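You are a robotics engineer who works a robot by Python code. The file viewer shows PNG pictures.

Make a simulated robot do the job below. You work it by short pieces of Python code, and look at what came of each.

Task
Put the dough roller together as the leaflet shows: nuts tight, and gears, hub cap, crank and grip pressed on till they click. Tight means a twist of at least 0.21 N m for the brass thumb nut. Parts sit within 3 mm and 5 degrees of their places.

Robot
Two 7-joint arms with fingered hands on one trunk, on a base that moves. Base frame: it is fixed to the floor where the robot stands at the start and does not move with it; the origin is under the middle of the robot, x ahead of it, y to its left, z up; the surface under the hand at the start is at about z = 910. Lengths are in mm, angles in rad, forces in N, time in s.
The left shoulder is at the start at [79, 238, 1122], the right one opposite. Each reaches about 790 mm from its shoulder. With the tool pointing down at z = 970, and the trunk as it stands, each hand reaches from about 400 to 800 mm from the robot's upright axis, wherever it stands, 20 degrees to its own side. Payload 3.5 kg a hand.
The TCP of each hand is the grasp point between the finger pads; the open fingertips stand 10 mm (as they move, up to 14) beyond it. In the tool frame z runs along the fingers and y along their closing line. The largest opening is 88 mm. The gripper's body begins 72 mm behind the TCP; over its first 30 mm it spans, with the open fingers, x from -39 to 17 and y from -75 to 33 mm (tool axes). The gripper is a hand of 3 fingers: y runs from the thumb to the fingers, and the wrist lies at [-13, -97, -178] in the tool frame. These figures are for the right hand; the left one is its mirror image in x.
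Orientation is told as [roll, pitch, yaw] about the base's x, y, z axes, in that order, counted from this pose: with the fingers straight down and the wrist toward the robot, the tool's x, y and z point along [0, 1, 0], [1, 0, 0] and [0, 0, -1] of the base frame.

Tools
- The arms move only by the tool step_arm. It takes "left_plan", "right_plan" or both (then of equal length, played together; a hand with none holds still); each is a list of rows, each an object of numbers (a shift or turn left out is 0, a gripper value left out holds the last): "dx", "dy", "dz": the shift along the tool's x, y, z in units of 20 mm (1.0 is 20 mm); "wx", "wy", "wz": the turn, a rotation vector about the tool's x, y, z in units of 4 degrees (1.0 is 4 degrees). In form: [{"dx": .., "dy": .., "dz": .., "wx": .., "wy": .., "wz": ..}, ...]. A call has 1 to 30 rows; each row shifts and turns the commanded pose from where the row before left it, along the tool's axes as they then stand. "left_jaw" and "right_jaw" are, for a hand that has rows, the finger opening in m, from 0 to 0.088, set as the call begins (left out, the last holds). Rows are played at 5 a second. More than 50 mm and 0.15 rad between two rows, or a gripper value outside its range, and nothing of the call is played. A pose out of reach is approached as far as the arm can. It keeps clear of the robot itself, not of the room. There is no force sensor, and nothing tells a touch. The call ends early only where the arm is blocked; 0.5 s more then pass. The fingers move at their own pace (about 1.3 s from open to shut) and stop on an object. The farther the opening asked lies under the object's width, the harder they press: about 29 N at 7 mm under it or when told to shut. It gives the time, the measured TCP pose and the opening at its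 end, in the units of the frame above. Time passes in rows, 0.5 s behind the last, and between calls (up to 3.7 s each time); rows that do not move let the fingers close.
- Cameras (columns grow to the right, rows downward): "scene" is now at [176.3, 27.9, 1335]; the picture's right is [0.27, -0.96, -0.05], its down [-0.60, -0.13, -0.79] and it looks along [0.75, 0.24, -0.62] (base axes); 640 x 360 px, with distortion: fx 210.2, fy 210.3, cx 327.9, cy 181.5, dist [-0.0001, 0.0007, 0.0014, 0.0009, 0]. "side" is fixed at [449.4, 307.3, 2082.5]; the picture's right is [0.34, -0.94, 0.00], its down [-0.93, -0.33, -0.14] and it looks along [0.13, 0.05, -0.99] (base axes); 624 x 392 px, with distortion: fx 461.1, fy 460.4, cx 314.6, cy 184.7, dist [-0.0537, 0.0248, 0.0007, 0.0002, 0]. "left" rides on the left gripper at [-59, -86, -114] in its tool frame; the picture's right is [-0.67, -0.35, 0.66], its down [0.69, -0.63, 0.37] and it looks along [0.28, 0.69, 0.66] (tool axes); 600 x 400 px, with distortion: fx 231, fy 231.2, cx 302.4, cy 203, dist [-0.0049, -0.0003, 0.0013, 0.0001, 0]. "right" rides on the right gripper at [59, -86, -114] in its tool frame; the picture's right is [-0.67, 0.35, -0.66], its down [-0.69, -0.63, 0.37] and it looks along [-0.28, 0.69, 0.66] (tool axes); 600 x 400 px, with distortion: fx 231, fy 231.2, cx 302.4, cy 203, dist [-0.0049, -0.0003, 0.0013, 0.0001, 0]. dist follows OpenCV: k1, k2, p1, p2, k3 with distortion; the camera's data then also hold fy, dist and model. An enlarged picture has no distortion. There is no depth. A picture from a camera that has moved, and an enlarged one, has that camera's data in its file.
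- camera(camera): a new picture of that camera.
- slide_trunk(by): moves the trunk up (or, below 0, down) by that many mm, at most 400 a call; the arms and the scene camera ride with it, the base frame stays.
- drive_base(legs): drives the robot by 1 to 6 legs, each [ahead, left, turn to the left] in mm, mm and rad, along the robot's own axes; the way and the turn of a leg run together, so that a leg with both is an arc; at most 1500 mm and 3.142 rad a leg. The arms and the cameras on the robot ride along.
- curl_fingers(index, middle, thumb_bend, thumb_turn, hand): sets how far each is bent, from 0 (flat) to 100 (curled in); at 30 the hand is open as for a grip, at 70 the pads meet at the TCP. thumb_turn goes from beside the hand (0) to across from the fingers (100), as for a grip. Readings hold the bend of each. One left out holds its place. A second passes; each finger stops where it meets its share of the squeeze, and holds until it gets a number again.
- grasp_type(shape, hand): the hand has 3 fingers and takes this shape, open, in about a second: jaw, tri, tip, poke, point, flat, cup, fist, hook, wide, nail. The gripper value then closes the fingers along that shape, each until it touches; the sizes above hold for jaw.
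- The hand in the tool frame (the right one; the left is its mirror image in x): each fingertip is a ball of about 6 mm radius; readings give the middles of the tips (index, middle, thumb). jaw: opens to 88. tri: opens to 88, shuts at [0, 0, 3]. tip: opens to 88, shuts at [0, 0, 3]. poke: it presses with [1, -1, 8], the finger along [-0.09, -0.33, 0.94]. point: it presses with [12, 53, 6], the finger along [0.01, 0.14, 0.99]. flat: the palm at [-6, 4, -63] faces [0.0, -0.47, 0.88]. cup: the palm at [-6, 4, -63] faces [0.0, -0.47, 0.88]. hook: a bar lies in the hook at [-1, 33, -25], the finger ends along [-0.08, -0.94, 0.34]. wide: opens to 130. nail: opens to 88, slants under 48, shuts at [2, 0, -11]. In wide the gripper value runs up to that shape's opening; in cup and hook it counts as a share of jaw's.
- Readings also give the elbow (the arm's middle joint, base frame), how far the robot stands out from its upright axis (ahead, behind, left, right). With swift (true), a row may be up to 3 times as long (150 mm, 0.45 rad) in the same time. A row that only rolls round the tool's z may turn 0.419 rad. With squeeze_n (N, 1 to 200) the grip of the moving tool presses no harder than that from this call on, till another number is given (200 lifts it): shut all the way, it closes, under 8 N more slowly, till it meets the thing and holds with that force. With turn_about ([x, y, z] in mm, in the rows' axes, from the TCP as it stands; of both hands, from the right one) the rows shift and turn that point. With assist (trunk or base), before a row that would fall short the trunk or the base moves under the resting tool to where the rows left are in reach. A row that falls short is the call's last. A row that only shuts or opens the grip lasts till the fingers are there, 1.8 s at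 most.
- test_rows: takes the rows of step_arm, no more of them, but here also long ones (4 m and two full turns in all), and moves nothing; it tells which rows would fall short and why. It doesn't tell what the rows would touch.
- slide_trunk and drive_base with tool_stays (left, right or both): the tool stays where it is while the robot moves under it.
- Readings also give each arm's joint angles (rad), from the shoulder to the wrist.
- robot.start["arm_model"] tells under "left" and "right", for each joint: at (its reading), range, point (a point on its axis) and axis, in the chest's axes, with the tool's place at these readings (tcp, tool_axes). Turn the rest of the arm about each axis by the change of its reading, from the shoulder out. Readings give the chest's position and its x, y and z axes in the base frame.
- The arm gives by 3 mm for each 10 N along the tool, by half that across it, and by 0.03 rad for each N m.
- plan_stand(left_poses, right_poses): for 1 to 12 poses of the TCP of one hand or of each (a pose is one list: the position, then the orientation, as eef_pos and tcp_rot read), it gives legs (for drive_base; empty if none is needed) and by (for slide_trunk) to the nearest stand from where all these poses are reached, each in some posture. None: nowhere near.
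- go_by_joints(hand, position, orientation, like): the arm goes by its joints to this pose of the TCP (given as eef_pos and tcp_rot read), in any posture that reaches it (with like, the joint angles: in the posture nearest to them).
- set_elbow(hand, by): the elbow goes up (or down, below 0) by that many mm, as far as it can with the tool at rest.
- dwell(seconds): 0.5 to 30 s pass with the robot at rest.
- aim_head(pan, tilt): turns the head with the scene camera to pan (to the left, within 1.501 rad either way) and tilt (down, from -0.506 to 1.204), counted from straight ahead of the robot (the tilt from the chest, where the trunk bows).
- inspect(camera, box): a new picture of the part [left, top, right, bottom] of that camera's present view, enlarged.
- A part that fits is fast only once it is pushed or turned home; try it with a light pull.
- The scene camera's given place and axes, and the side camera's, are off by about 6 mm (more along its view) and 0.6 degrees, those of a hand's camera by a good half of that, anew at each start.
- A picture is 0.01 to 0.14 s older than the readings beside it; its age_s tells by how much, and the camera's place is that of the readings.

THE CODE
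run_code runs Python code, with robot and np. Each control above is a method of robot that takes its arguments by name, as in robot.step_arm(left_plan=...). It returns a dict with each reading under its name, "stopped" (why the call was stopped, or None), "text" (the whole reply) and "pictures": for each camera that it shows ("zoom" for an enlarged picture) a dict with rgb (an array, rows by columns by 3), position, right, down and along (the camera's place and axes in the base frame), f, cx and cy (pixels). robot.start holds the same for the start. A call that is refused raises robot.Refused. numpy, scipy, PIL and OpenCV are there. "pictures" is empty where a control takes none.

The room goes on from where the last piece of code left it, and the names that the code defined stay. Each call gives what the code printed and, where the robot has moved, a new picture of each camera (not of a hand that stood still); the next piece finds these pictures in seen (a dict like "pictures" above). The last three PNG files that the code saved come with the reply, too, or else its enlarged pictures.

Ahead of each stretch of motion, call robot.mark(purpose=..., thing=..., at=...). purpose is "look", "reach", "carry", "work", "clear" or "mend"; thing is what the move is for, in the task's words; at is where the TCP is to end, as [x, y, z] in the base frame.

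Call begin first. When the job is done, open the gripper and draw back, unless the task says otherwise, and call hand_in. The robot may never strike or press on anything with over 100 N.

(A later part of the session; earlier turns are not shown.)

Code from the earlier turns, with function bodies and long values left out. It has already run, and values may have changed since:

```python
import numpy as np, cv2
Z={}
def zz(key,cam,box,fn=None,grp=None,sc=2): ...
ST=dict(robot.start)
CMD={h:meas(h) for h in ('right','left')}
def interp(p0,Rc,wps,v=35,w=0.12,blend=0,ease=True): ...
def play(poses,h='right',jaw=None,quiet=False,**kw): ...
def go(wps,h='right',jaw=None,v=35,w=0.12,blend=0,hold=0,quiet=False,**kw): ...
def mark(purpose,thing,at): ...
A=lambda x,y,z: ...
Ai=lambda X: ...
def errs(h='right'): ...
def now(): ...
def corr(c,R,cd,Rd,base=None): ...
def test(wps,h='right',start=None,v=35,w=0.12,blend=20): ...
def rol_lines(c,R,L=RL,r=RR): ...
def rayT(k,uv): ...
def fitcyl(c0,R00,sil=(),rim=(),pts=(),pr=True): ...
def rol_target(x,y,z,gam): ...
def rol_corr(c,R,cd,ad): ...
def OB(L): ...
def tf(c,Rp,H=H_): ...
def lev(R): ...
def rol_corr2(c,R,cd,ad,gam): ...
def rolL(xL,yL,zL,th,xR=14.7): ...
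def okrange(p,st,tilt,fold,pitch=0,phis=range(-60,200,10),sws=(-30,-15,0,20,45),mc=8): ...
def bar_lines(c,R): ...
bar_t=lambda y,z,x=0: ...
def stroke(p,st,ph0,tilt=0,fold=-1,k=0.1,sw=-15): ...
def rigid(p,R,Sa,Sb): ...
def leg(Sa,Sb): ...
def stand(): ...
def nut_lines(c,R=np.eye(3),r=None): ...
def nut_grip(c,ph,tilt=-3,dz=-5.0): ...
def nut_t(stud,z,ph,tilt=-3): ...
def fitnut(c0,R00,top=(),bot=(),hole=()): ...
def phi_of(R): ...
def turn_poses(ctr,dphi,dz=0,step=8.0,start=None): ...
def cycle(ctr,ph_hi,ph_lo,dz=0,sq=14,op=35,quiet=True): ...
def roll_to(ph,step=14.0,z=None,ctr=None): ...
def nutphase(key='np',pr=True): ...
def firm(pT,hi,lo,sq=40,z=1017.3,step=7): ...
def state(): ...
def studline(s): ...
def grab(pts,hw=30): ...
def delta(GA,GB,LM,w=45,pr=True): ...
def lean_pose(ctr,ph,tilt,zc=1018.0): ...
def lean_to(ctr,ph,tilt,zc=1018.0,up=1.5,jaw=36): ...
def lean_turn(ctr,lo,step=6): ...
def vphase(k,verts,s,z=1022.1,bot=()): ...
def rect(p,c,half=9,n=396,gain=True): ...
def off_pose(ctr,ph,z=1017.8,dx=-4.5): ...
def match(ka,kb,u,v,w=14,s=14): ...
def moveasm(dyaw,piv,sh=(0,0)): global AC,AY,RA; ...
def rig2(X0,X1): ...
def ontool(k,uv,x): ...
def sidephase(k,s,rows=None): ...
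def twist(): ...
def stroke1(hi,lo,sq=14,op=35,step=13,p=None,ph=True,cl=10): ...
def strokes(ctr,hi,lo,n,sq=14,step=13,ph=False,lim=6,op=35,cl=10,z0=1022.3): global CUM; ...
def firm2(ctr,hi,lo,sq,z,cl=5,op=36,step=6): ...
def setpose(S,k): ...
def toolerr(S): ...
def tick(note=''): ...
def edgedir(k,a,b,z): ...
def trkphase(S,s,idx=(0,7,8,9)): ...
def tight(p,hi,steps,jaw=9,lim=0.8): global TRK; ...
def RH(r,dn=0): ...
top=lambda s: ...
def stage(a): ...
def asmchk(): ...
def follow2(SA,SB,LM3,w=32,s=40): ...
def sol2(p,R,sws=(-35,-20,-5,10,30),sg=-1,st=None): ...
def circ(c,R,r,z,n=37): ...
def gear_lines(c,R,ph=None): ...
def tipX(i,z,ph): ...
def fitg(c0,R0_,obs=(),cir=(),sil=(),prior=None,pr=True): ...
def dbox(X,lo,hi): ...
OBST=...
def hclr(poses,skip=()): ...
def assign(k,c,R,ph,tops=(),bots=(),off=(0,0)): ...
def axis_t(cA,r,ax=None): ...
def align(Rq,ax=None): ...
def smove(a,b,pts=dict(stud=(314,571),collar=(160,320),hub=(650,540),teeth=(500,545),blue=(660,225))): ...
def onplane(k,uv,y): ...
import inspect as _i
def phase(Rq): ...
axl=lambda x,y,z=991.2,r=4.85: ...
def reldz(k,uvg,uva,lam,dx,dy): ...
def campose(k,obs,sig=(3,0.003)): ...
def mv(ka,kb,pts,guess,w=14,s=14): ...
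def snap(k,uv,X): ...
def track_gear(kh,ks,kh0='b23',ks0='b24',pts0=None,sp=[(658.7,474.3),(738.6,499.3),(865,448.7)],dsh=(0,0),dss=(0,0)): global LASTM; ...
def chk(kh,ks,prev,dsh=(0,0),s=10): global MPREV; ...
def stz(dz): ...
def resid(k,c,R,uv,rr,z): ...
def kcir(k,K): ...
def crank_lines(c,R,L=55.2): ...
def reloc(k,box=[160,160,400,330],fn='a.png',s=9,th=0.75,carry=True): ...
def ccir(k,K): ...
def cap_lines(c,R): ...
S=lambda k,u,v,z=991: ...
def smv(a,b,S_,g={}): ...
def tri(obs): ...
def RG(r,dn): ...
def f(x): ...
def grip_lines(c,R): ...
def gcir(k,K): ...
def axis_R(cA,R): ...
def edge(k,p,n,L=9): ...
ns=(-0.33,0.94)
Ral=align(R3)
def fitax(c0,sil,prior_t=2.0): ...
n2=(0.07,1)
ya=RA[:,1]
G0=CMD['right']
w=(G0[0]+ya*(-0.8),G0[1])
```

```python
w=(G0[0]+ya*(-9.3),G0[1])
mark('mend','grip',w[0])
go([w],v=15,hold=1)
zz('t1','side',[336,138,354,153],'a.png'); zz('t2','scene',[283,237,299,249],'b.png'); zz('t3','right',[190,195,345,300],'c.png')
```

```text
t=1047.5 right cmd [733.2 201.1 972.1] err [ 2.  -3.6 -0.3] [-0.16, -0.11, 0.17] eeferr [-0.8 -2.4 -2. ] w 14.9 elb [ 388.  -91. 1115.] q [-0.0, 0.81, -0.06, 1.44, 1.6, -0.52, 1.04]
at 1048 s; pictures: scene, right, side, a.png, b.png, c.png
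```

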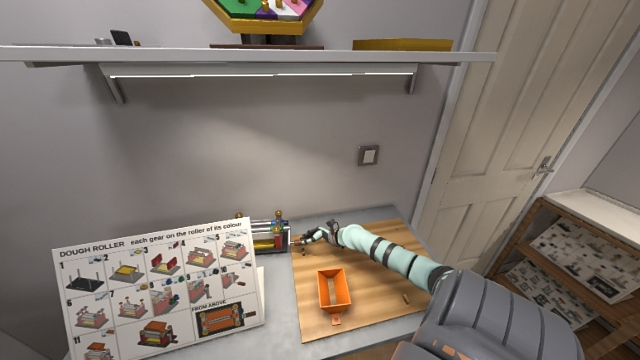

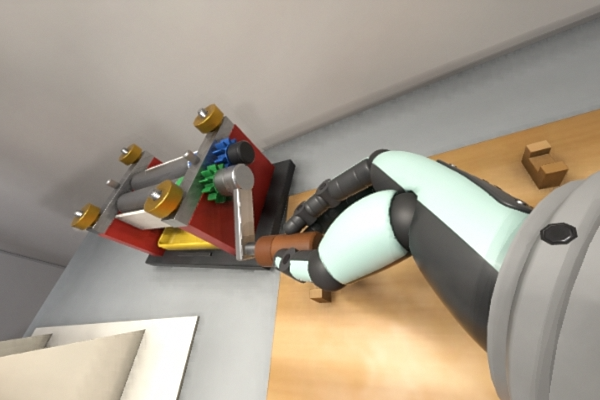

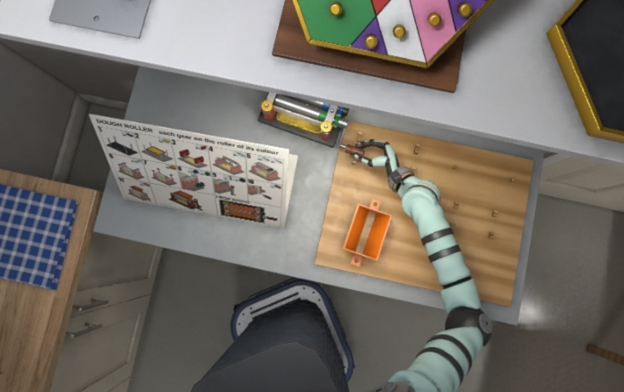

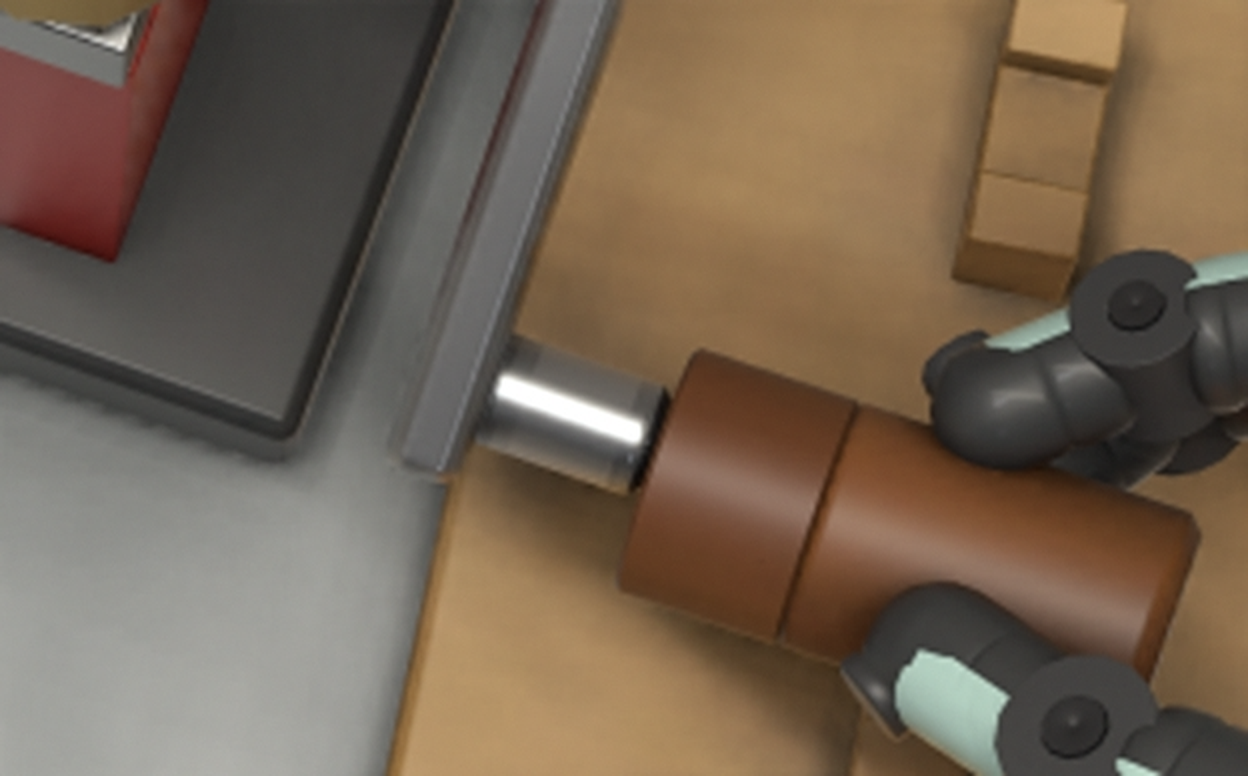

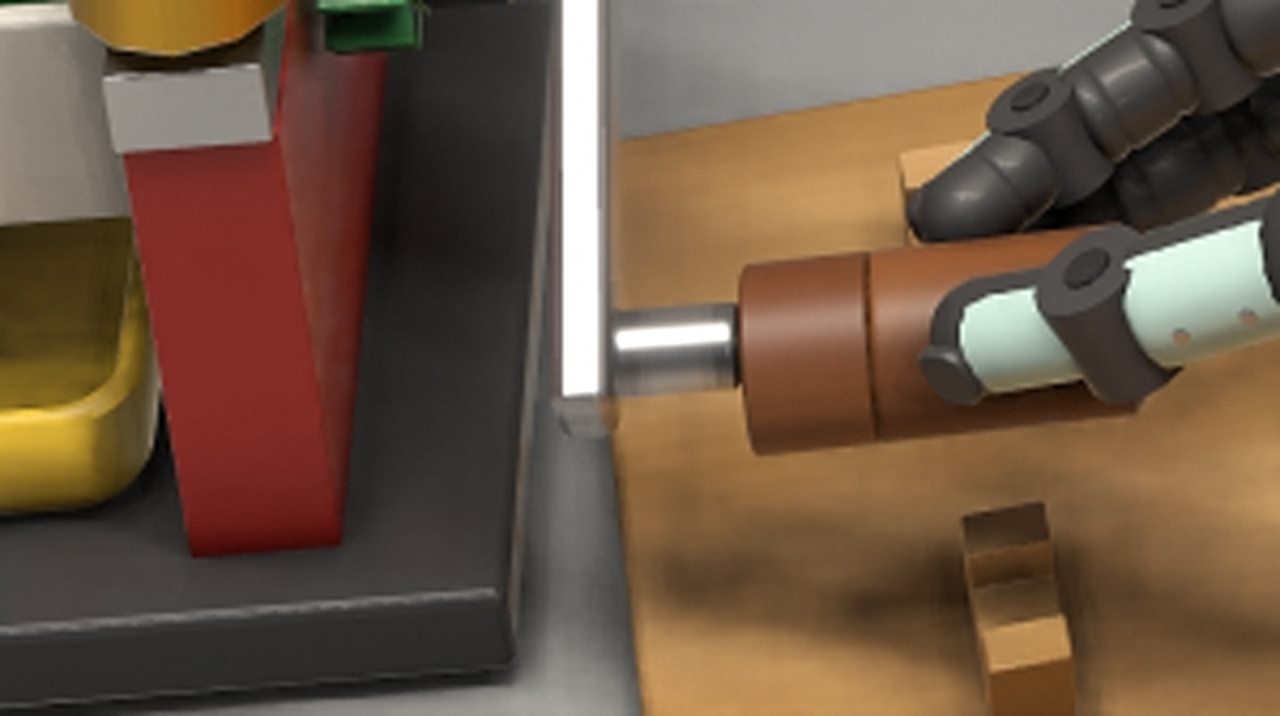

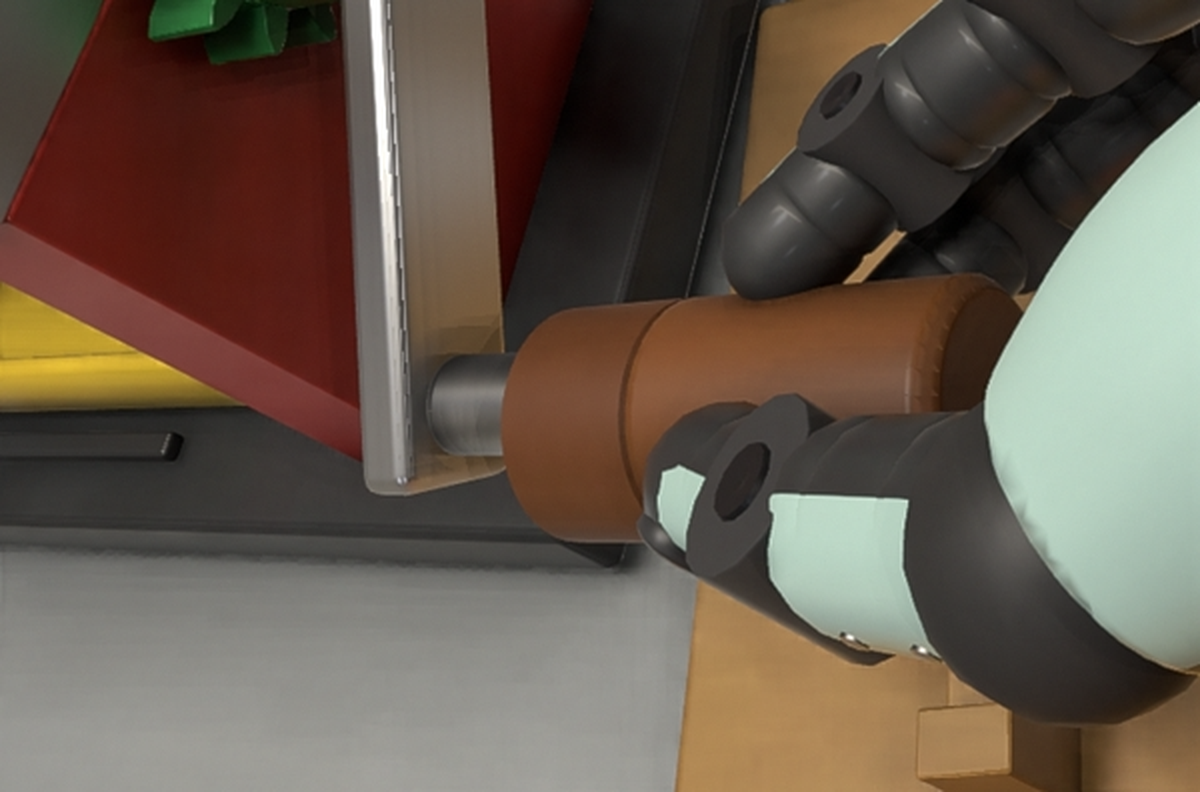

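```python
pinS3=[('t1',edge('t1',p,ns),4.9) for p in [(535,341),(645,378),(500,449),(615,488)]]+[('t2',edge('t2',p,n2,6),4.9) for p in [(635,311),(720,304),(635,397),(720,391)]]
grS3=[('t1',edge('t1',p,ns),10.9) for p in [(720,355),(840,397),(880,410),(1150,501),(640,592),(760,634),(810,651)]]+[('t2',edge('t2',p,n2,6),10.9) for p in [(765,263),(855,253),(890,250),(1080,229),(775,452),(860,443),(900,438),(1070,420)]]
xp=fitax(A(-63.2,-135.4,966),pinS3,0.7); xg=fitax(A(-63.2,-136,966),grS3,4)
print(xg[:4]-xp[:4])
```

```text
x,z [-63.19, 964.18] slopes [-0.26, -0.06] dr [-0.01, 0.04] sd [0.08, 0.16, 0.41, 0.62] res [ 0. -0.  0. -0. -1.  1. -1.  1. -0. -0.]
x,z [-64.78, 963.18] slopes [0.24, 2.91] dr [-0.02, 0.05] sd [0.08, 0.17, 0.24, 0.45] res [ 0.  0.  0. -0.  0.  3. -3. -1.  0.  0.  0.  0. -0. -0.  0.  0.  1.]
[-1.6 -1.   0.5  3. ]
at 1048 s; pictures: none, as the robot has not moved
```

```python
cg=A(-64.78,-136,963.18); ax=RA@np.array([np.radians(.24+.2),-1,np.radians(2.7)]); ax/=np.linalg.norm(ax)
Rg=align(Ral,ax)
w1=corr(cg,Rg,A(-63.3,-136.3,964.2),align(Rg))
G1=(w1[0]+ya*14.9,w1[1])   # nominally flush with the roller drawn out
w2=(G1[0]+ya*3.5,G1[1])
mark('mend','grip',w2[0])
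go([w1,w1,w2],v=14,w=0.05,hold=1)
zz('t4','side',[336,138,354,153],'a.png'); zz('t5','scene',[283,237,299,249],'b.png'); zz('t6','right',[190,195,345,300],'c.png')
```

```text
t=1049.0 right cmd [736.8 218.5 971.9] err [ 0.8 -2.8 -2. ] [-0.28, -0.17, 0.17] eeferr [ 0.1 -2.3 -0.9] w 16.1 elb [ 385.  -77. 1109.] q [0.03, 0.77, -0.07, 1.41, 1.62, -0.49, 0.99]
at 1049 s; pictures: scene, right, side, a.png, b.png, c.png
```

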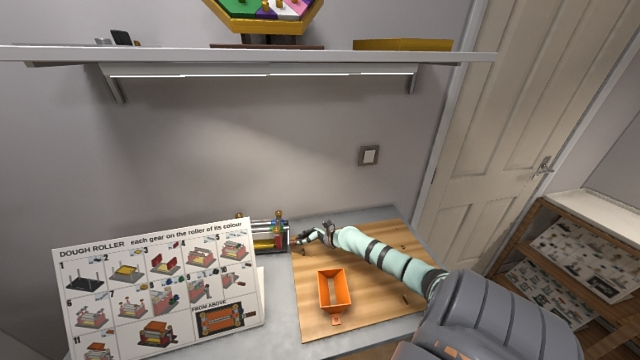

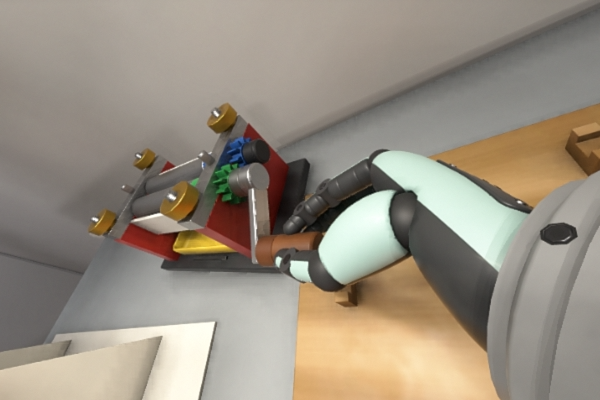

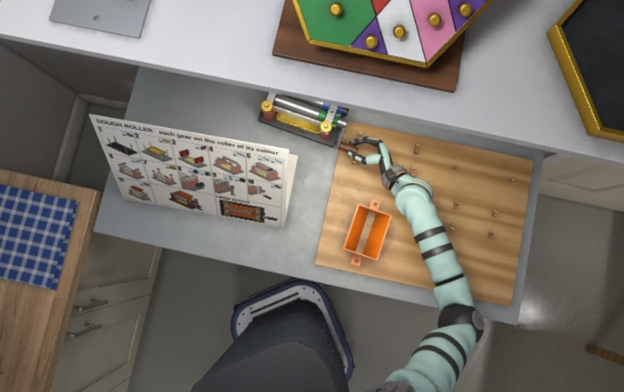

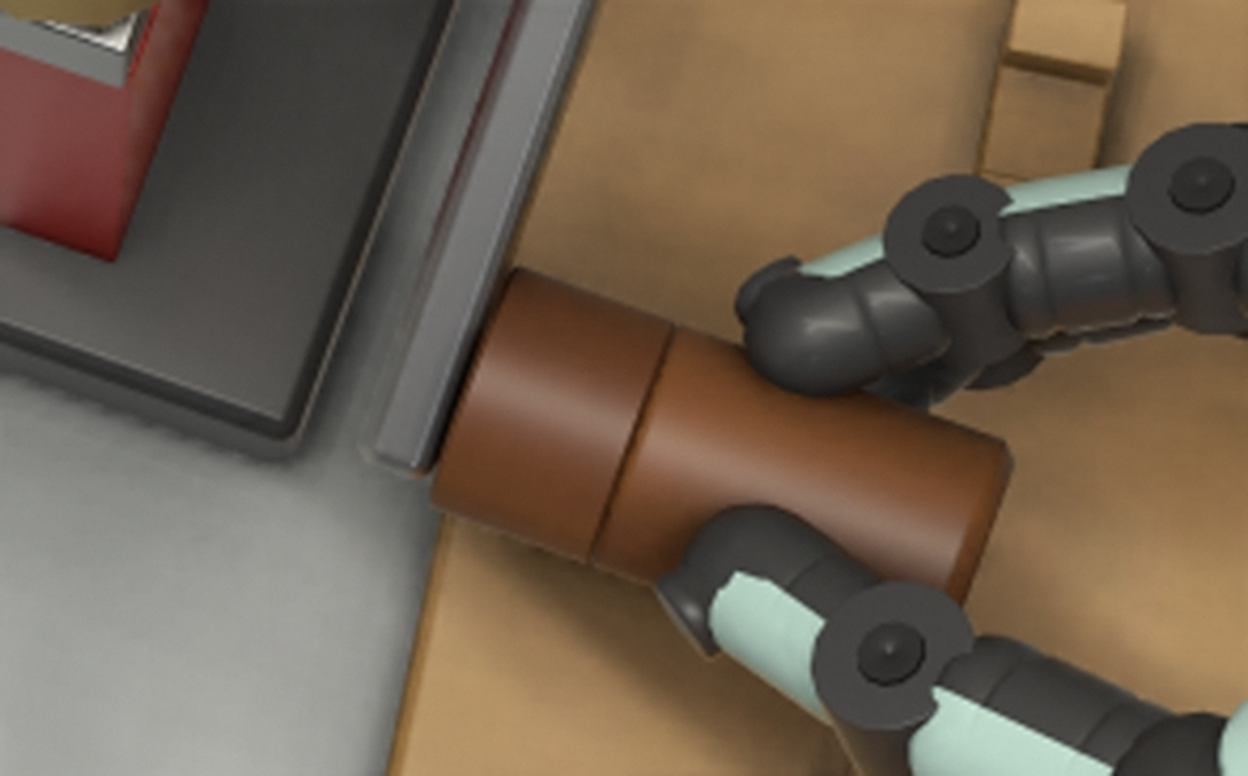

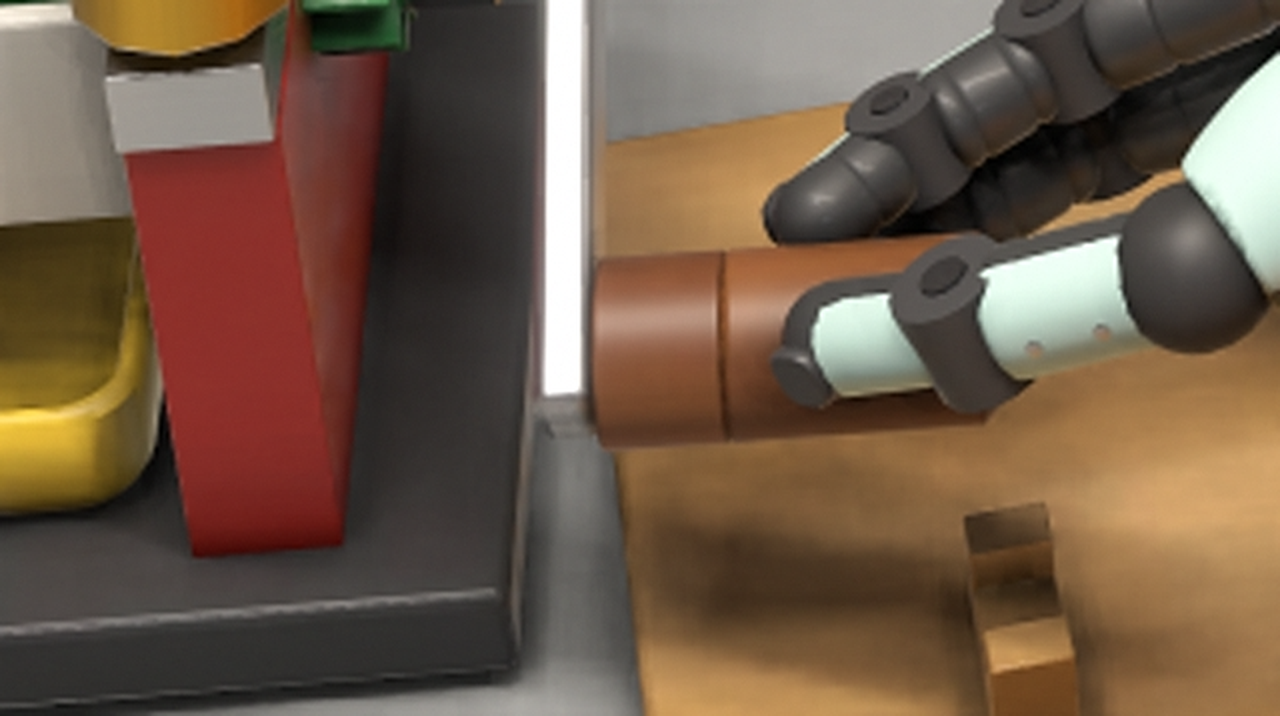

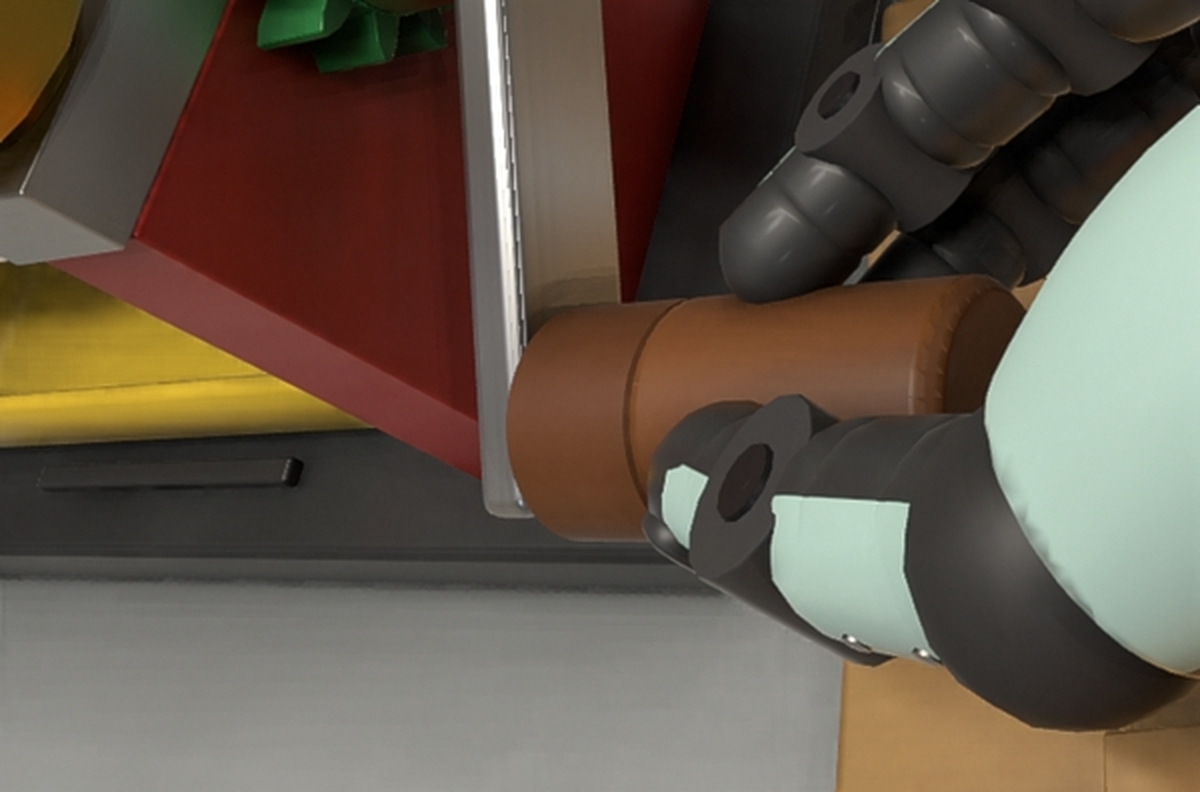

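```python
from scipy.ndimage import map_coordinates,gaussian_filter1d
def prof(k,p0,d,L,W=40):
    im=Z[k]['rgb'].astype(float).mean(2); d=np.array(d,float); d/=np.linalg.norm(d); n=np.array([-d[1],d[0]]); ts=np.arange(0,L,.25); out=0
    for a in np.linspace(-W,W,21):
        pts=(np.array(p0)+a*n+ts[:,None]*d+0.5)/2-0.5; out=out+map_coordinates(im,[pts[:,1],pts[:,0]],order=3)
    return ts,out/21
import matplotlib; 
def gapm(k):
    ts,p=prof(k,(370,352),(0.945,0.327),420,50); g=gaussian_filter1d(p,4)
    j=np.argmin(np.where(ts>230,g-gaussian_filter1d(p,40),99)); gro=ts[j]
    dg=np.gradient(g); m=(ts>gro-200)&(ts<gro-165); e1=ts[np.argmin(np.where(m,dg,99))]
    m=(ts>gro-175)&(ts<gro-150); e2=ts[np.argmax(np.where(m,dg,-99))]
    m=(ts>gro-240)&(ts<gro-212); e0=ts[np.argmax(np.where(m,dg,-99))]
    print(k,'groove',gro,'arm back edge',gro-e0,'arm face',gro-e1,'grip face',gro-e2,'min',g[(ts>e1)&(ts<e2)].min().round(0))
for k in ('s7','s9','s12','t4'): gapm(k)
```

```text
Traceback (most recent call last):
  File "code551", line 7, in <module>
    import matplotlib;
    ^^^^^^^^^^^^^^^^^
ModuleNotFoundError: No module named 'matplotlib'
at 1049 s; pictures: none, as the robot has not moved
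```

```python
def gapm(k):
    ts,p=prof(k,(370,352),(0.945,0.327),420,50); g=gaussian_filter1d(p,4)
    j=np.argmin(np.where(ts>230,g-gaussian_filter1d(p,40),99)); gro=ts[j]
    dg=np.gradient(g); m=(ts>gro-200)&(ts<gro-160); e1=ts[np.argmin(np.where(m,dg,99))]
    m=(ts>gro-175)&(ts<gro-150); e2=ts[np.argmax(np.where(m,dg,-99))]
    print(k,'groove',gro,'arm face',gro-e1,'grip face',gro-e2,'min',g[(ts>e1)&(ts<e2)].min().round(0))
for k in ('s7','s9','s12','t4'): gapm(k)
```

```text
s7 groove 271.75 arm face 192.5 grip face 174.75 min 10.0
s9 groove 268.75 arm face 192.25 grip face 174.75 min 11.0
s12 groove 302.25 arm face 194.25 grip face 174.75 min 9.0
t4 groove 276.25 arm face 193.75 grip face 174.75 min 10.0
at 1049 s; pictures: none, as the robot has not moved
```

```python
w=(G1[0]+ya*11.5,G1[1])
mark('work','grip',w[0])
go([w],v=10,hold=1,jaw=2,squeeze_n=20)
zz('t7','side',[336,138,354,153],'a.png'); gapm('t7'); zz('t8','scene',[283,237,299,249],'b.png'); zz('t9','right',[190,195,345,300],'c.png')
```

```text
t=1049.9 right cmd [737.8 226.4 971.9] err [ 3.5 -6.3  0.9] [-0.28, -0.33, 0.07] eeferr [ 1.3 -5.9  0.6] w 12.1 elb [ 391.  -71. 1111.] q [0.04, 0.77, -0.08, 1.4, 1.6, -0.49, 1.02] 
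t7 groove 267.25 arm face 193.25 grip face 174.75 min 11.0
at 1050 s; pictures: scene, right, side, a.png, b.png, c.png
```

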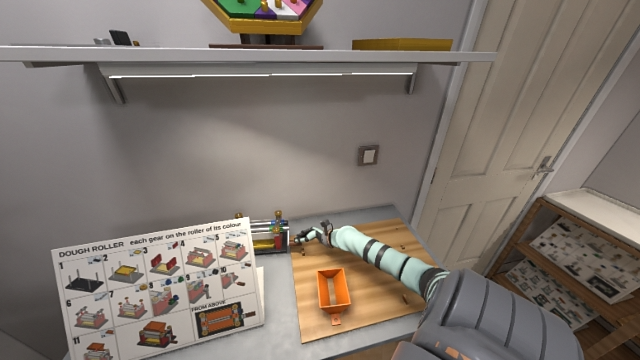

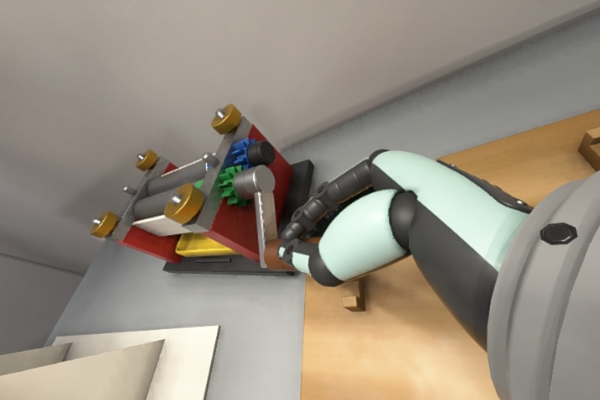

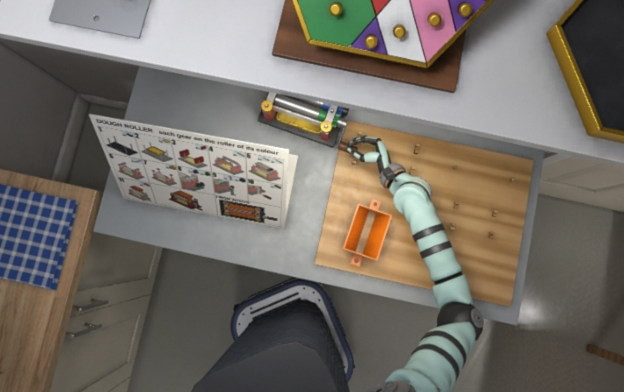

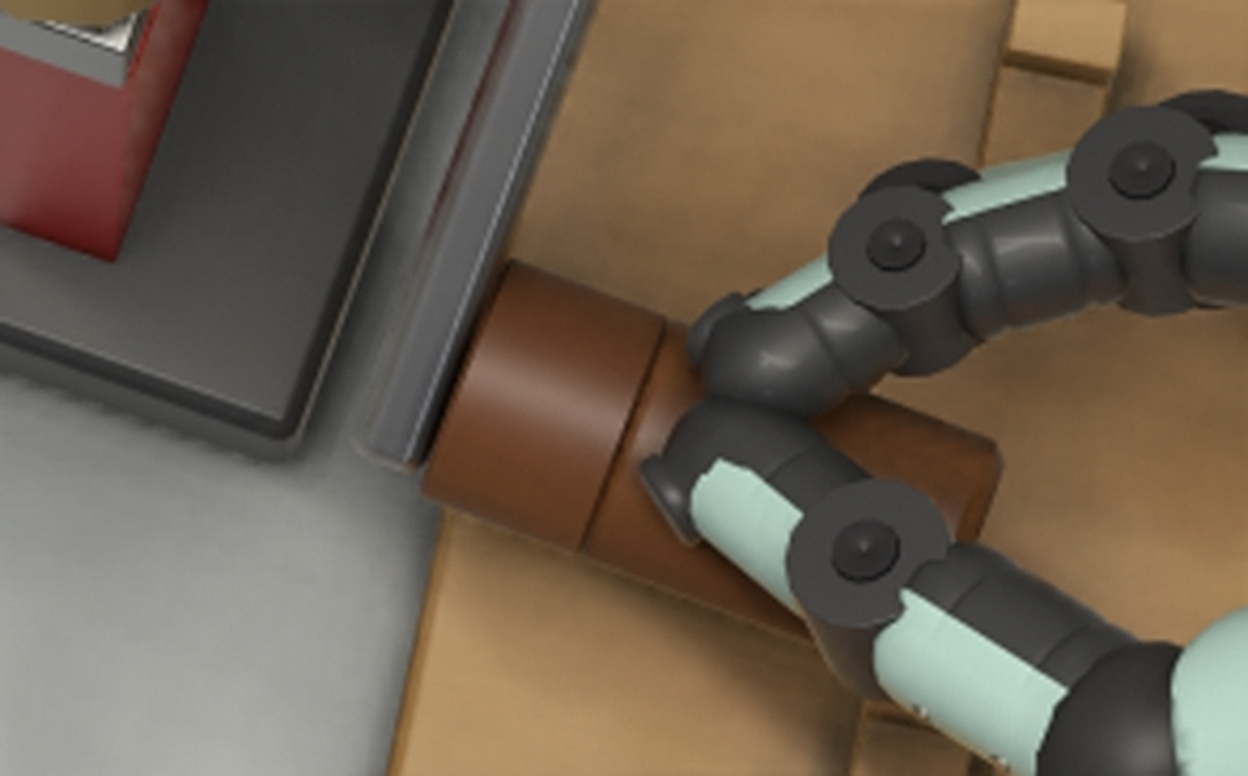

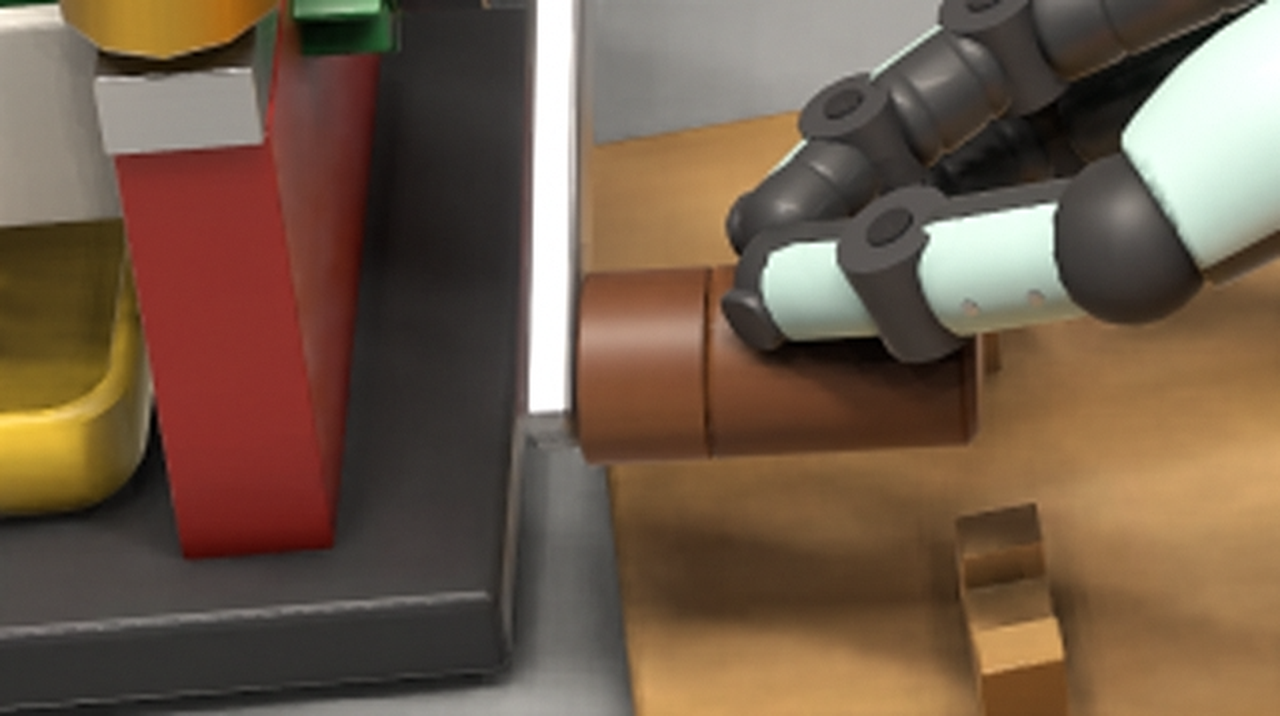

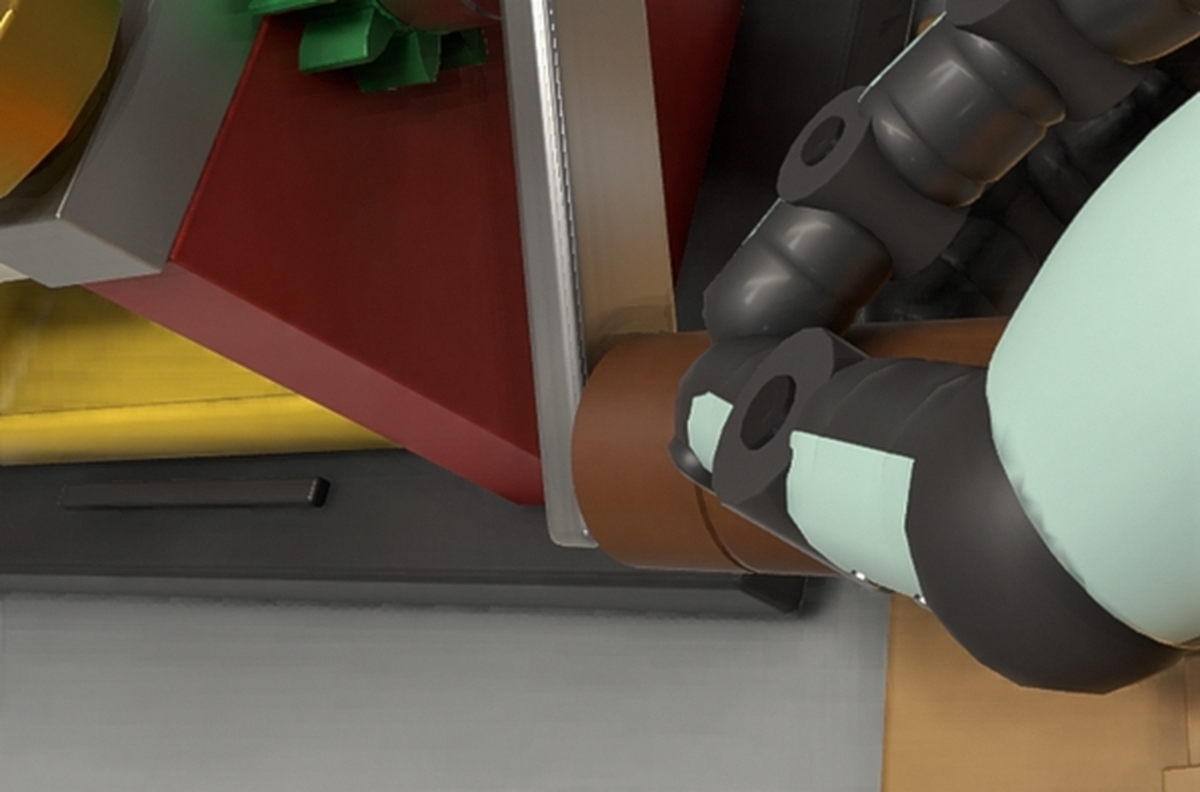

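```python
p,R=now(); print(Ai(p)); print((RA.T@R).round(2))
print({k:v for k,v in ST.items() if 'tip' in k and 'right' in k})
for n,t in dict(index=(5,6,3),middle=(-9,6,3),thumb=(0,-7,3)).items(): print(n,(RA.T@R@np.array(t)).round(1))
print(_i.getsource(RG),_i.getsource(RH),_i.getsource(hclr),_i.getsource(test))
print(OBST.keys() if isinstance(OBST,dict) else OBST)
```

```text
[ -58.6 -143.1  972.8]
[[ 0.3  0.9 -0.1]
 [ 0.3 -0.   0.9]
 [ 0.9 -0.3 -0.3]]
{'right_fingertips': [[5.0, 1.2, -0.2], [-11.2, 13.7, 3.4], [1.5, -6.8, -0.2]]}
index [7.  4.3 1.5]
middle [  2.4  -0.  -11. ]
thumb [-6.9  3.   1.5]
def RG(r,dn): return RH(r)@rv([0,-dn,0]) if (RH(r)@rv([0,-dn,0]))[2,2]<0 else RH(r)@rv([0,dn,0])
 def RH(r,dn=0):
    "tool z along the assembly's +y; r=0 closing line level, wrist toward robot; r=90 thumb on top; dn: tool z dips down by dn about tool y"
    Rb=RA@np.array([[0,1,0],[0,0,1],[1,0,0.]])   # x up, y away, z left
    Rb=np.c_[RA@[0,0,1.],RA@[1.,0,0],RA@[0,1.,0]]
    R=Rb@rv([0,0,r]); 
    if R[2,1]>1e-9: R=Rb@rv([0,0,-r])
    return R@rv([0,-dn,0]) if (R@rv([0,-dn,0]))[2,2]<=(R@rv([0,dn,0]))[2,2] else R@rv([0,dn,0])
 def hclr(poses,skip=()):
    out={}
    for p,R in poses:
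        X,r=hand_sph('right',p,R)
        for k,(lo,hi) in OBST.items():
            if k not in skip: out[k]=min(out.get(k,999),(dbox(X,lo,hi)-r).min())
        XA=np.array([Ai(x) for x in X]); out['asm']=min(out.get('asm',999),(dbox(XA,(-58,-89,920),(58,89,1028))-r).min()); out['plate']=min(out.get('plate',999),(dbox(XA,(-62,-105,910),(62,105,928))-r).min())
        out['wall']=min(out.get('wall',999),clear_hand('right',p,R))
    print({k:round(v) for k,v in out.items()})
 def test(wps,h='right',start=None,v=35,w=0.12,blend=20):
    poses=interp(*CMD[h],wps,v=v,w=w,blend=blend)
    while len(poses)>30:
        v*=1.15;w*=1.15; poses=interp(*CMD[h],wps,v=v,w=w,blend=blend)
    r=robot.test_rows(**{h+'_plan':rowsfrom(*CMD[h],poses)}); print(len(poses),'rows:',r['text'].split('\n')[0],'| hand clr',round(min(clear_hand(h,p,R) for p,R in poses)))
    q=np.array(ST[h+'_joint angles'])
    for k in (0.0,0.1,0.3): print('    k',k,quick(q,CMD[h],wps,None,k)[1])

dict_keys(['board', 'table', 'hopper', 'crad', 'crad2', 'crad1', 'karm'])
at 1050 s; pictures: none, as the robot has not moved
```

```python
e=errs()[0]; Rc=CMD['right'][1]
ef=np.array([2.0,-2.5,-1.5])
wa=(CMD['right'][0]-ya*3.5,Rc)
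wb=(A(-62.5,-168,968)-ef,Rc)
wc=(A(-63.8,-181,962)-ef,Rc)
print(Ai(wa[0]),Ai(wb[0]),Ai(wc[0]))
hclr([(w[0]+ef,w[1]) for w in (wa,wb,wc)],skip=('karm',)); test([wa,wb,wc]); print(OBST)
```

```text
[ -62.9 -140.8  971.9] [ -64.8 -165.8  969.5] [ -66.1 -178.8  963.5]
{'board': 18, 'table': 28, 'hopper': 32, 'crad': 12, 'crad2': 30, 'crad1': 28, 'asm': 65, 'plate': 63, 'wall': 139}
2 rows: every row is in reach | hand clr 145
    k 0.0 e0.00 st0.10 c51 [-0.0, 0.8, -0.0, 1.4, 1.7, -0.5, 0.9]
    k 0.1 e0.00 st0.10 c51 [-0.0, 0.8, -0.0, 1.4, 1.7, -0.5, 0.9]
    k 0.3 e0.00 st0.10 c51 [-0.0, 0.7, 0.0, 1.4, 1.7, -0.5, 0.9]
{'board': ((440, -253, 900), (818, 243, 920)), 'table': ((396, -281, 880), (924, 900, 910)), 'hopper': ((482, 85, 919), (608, 186, 964)), 'crad': ((767, 195, 919), (793, 206, 936)), 'crad2': ((708, 44, 919), (795, 60, 936)), 'crad1': ((708, 195, 919), (735, 206, 936)), 'karm': ((733, 218, 955), (800, 250, 1003))}
at 1050 s; pictures: scene, side
```

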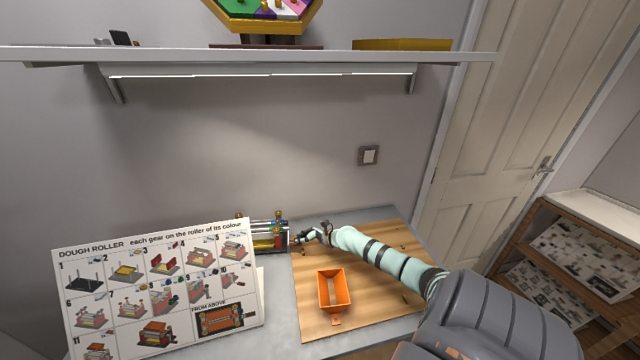

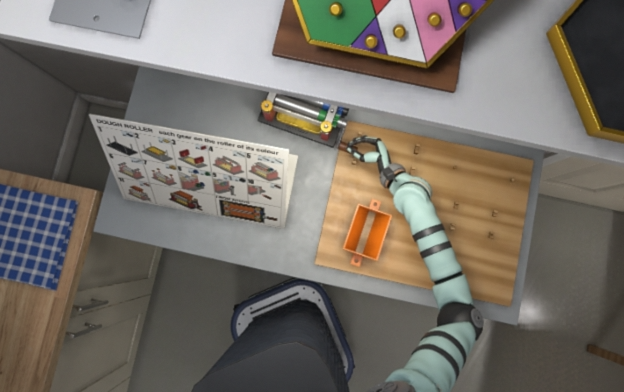

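```python
mark('mend','grip',wc[0])
ps=interp(*CMD['right'],[wa],1.3,0.1,0)+interp(*wa,[wb,wc],16,0.1,0)
print(len(ps)); play(ps,jaw=38)
zz('u1','side',[336,138,354,153],'a.png'); gapm('u1'); zz('u2','scene',[283,232,323,255],'b.png'); zz('u3','side',[332,132,377,165],'c.png')
```

```text
8
t=1052.9 right cmd [729.2 185.8 963.5] err [ 0.8 -3.  -0.9] [-0.19, -0.12, 0.28] eeferr [ 0.7 -2.  -0.8] w 38.7 elb [ 367.  -84. 1103.] q [-0.04, 0.76, 0.01, 1.39, 1.78, -0.54, 0.83] 
u1 groove 284.0 arm face 188.0 grip face 170.75 min 53.0
at 1053 s; pictures: scene, right, side, a.png, b.png, c.png
```

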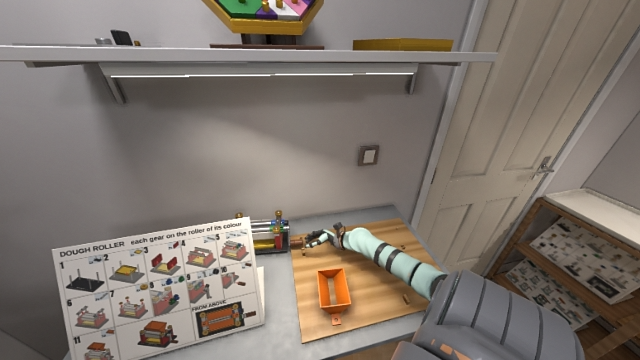

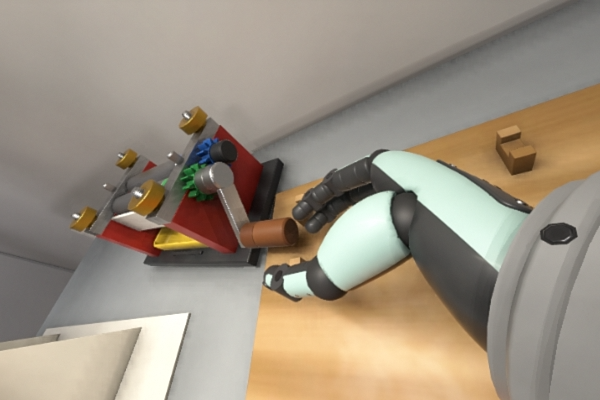

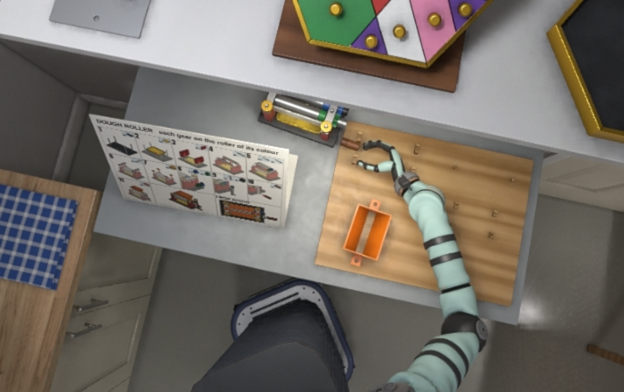

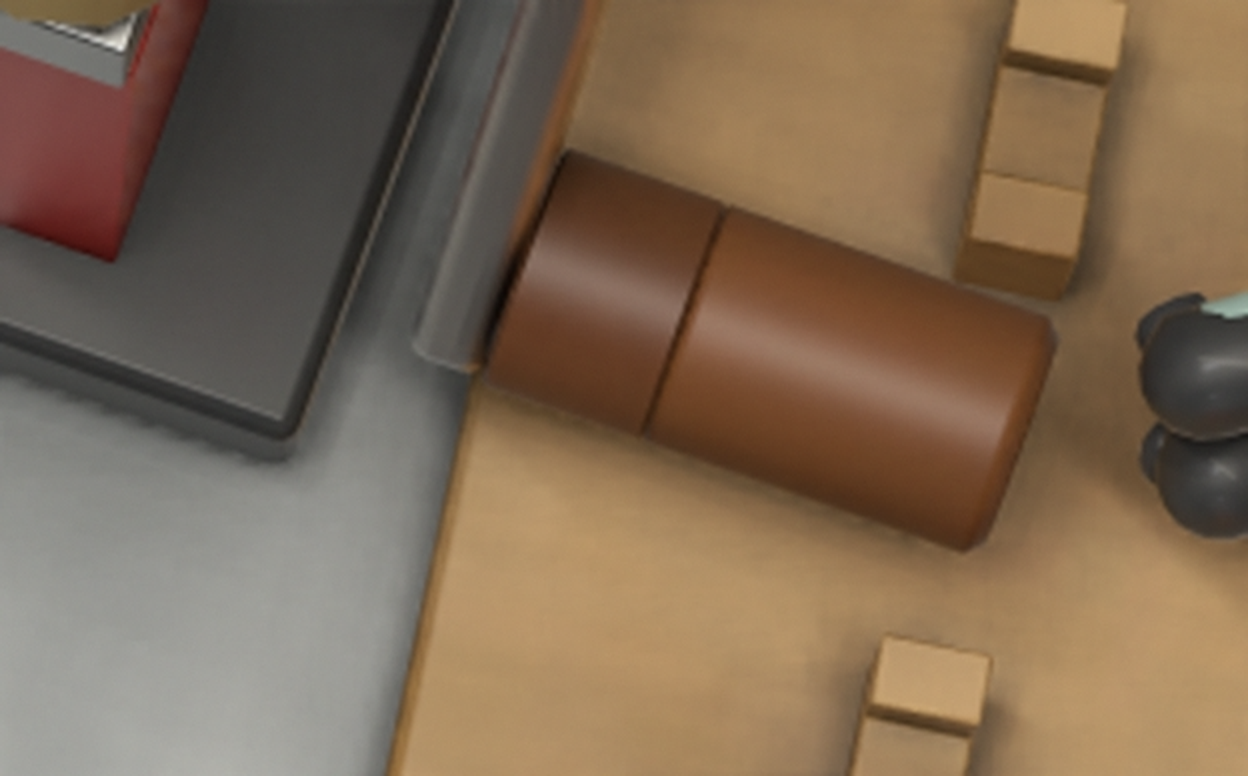

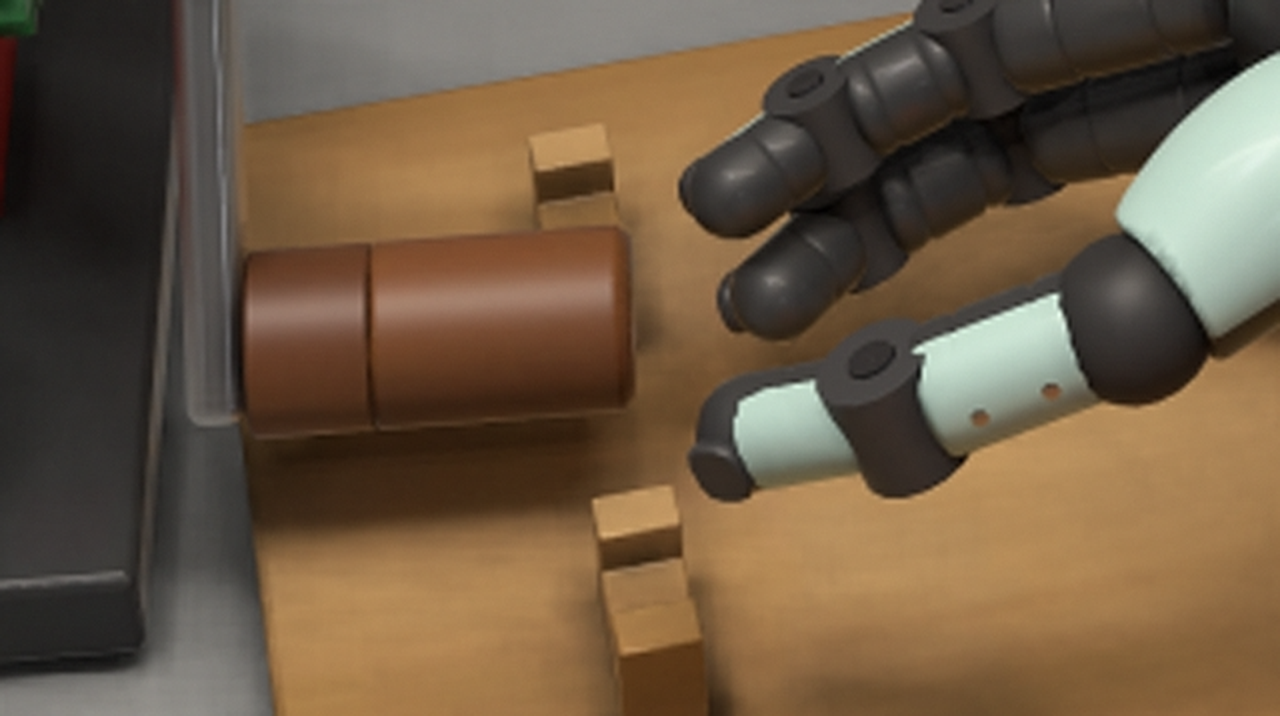

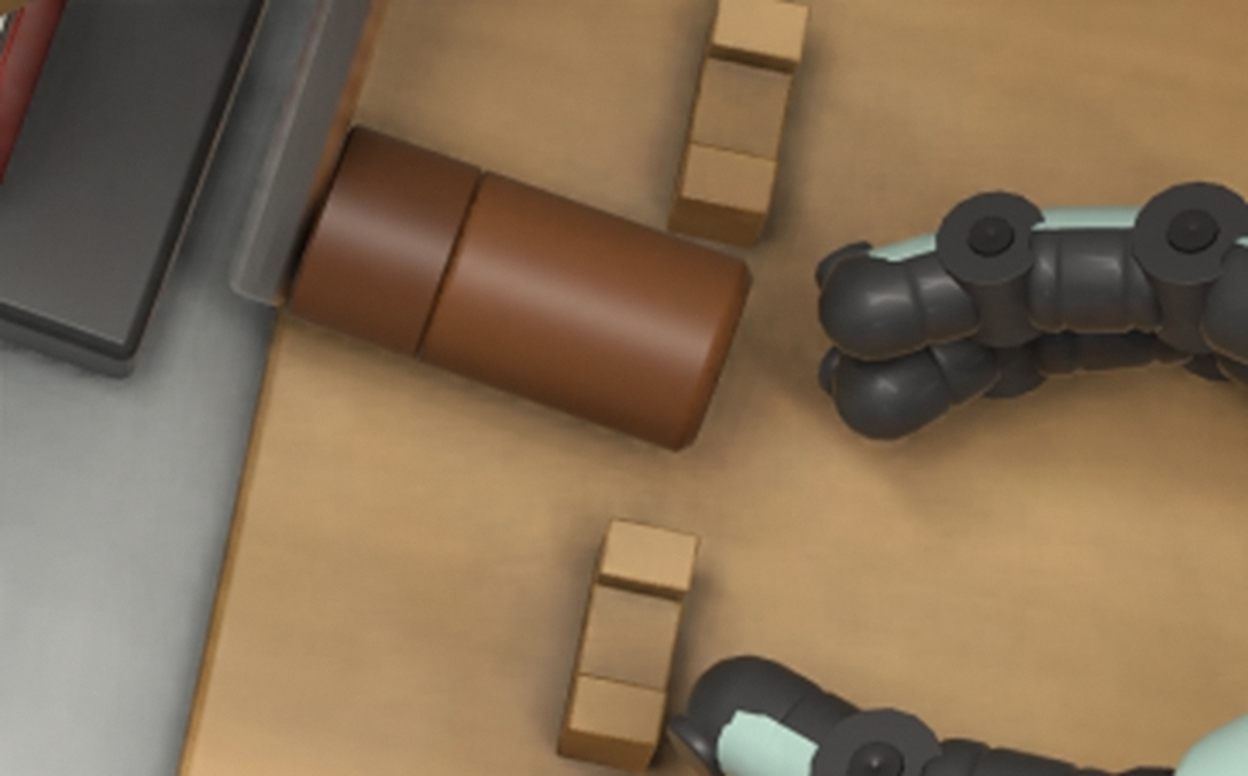

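```python
zz('u4','side',[336,132,354,150],'a.png'); zz('u5','scene',[283,232,323,255],'b.png'); zz('u6','right',[190,170,345,275],'c.png')
```

```text
at 1053 s; pictures: a.png, b.png, c.png
```

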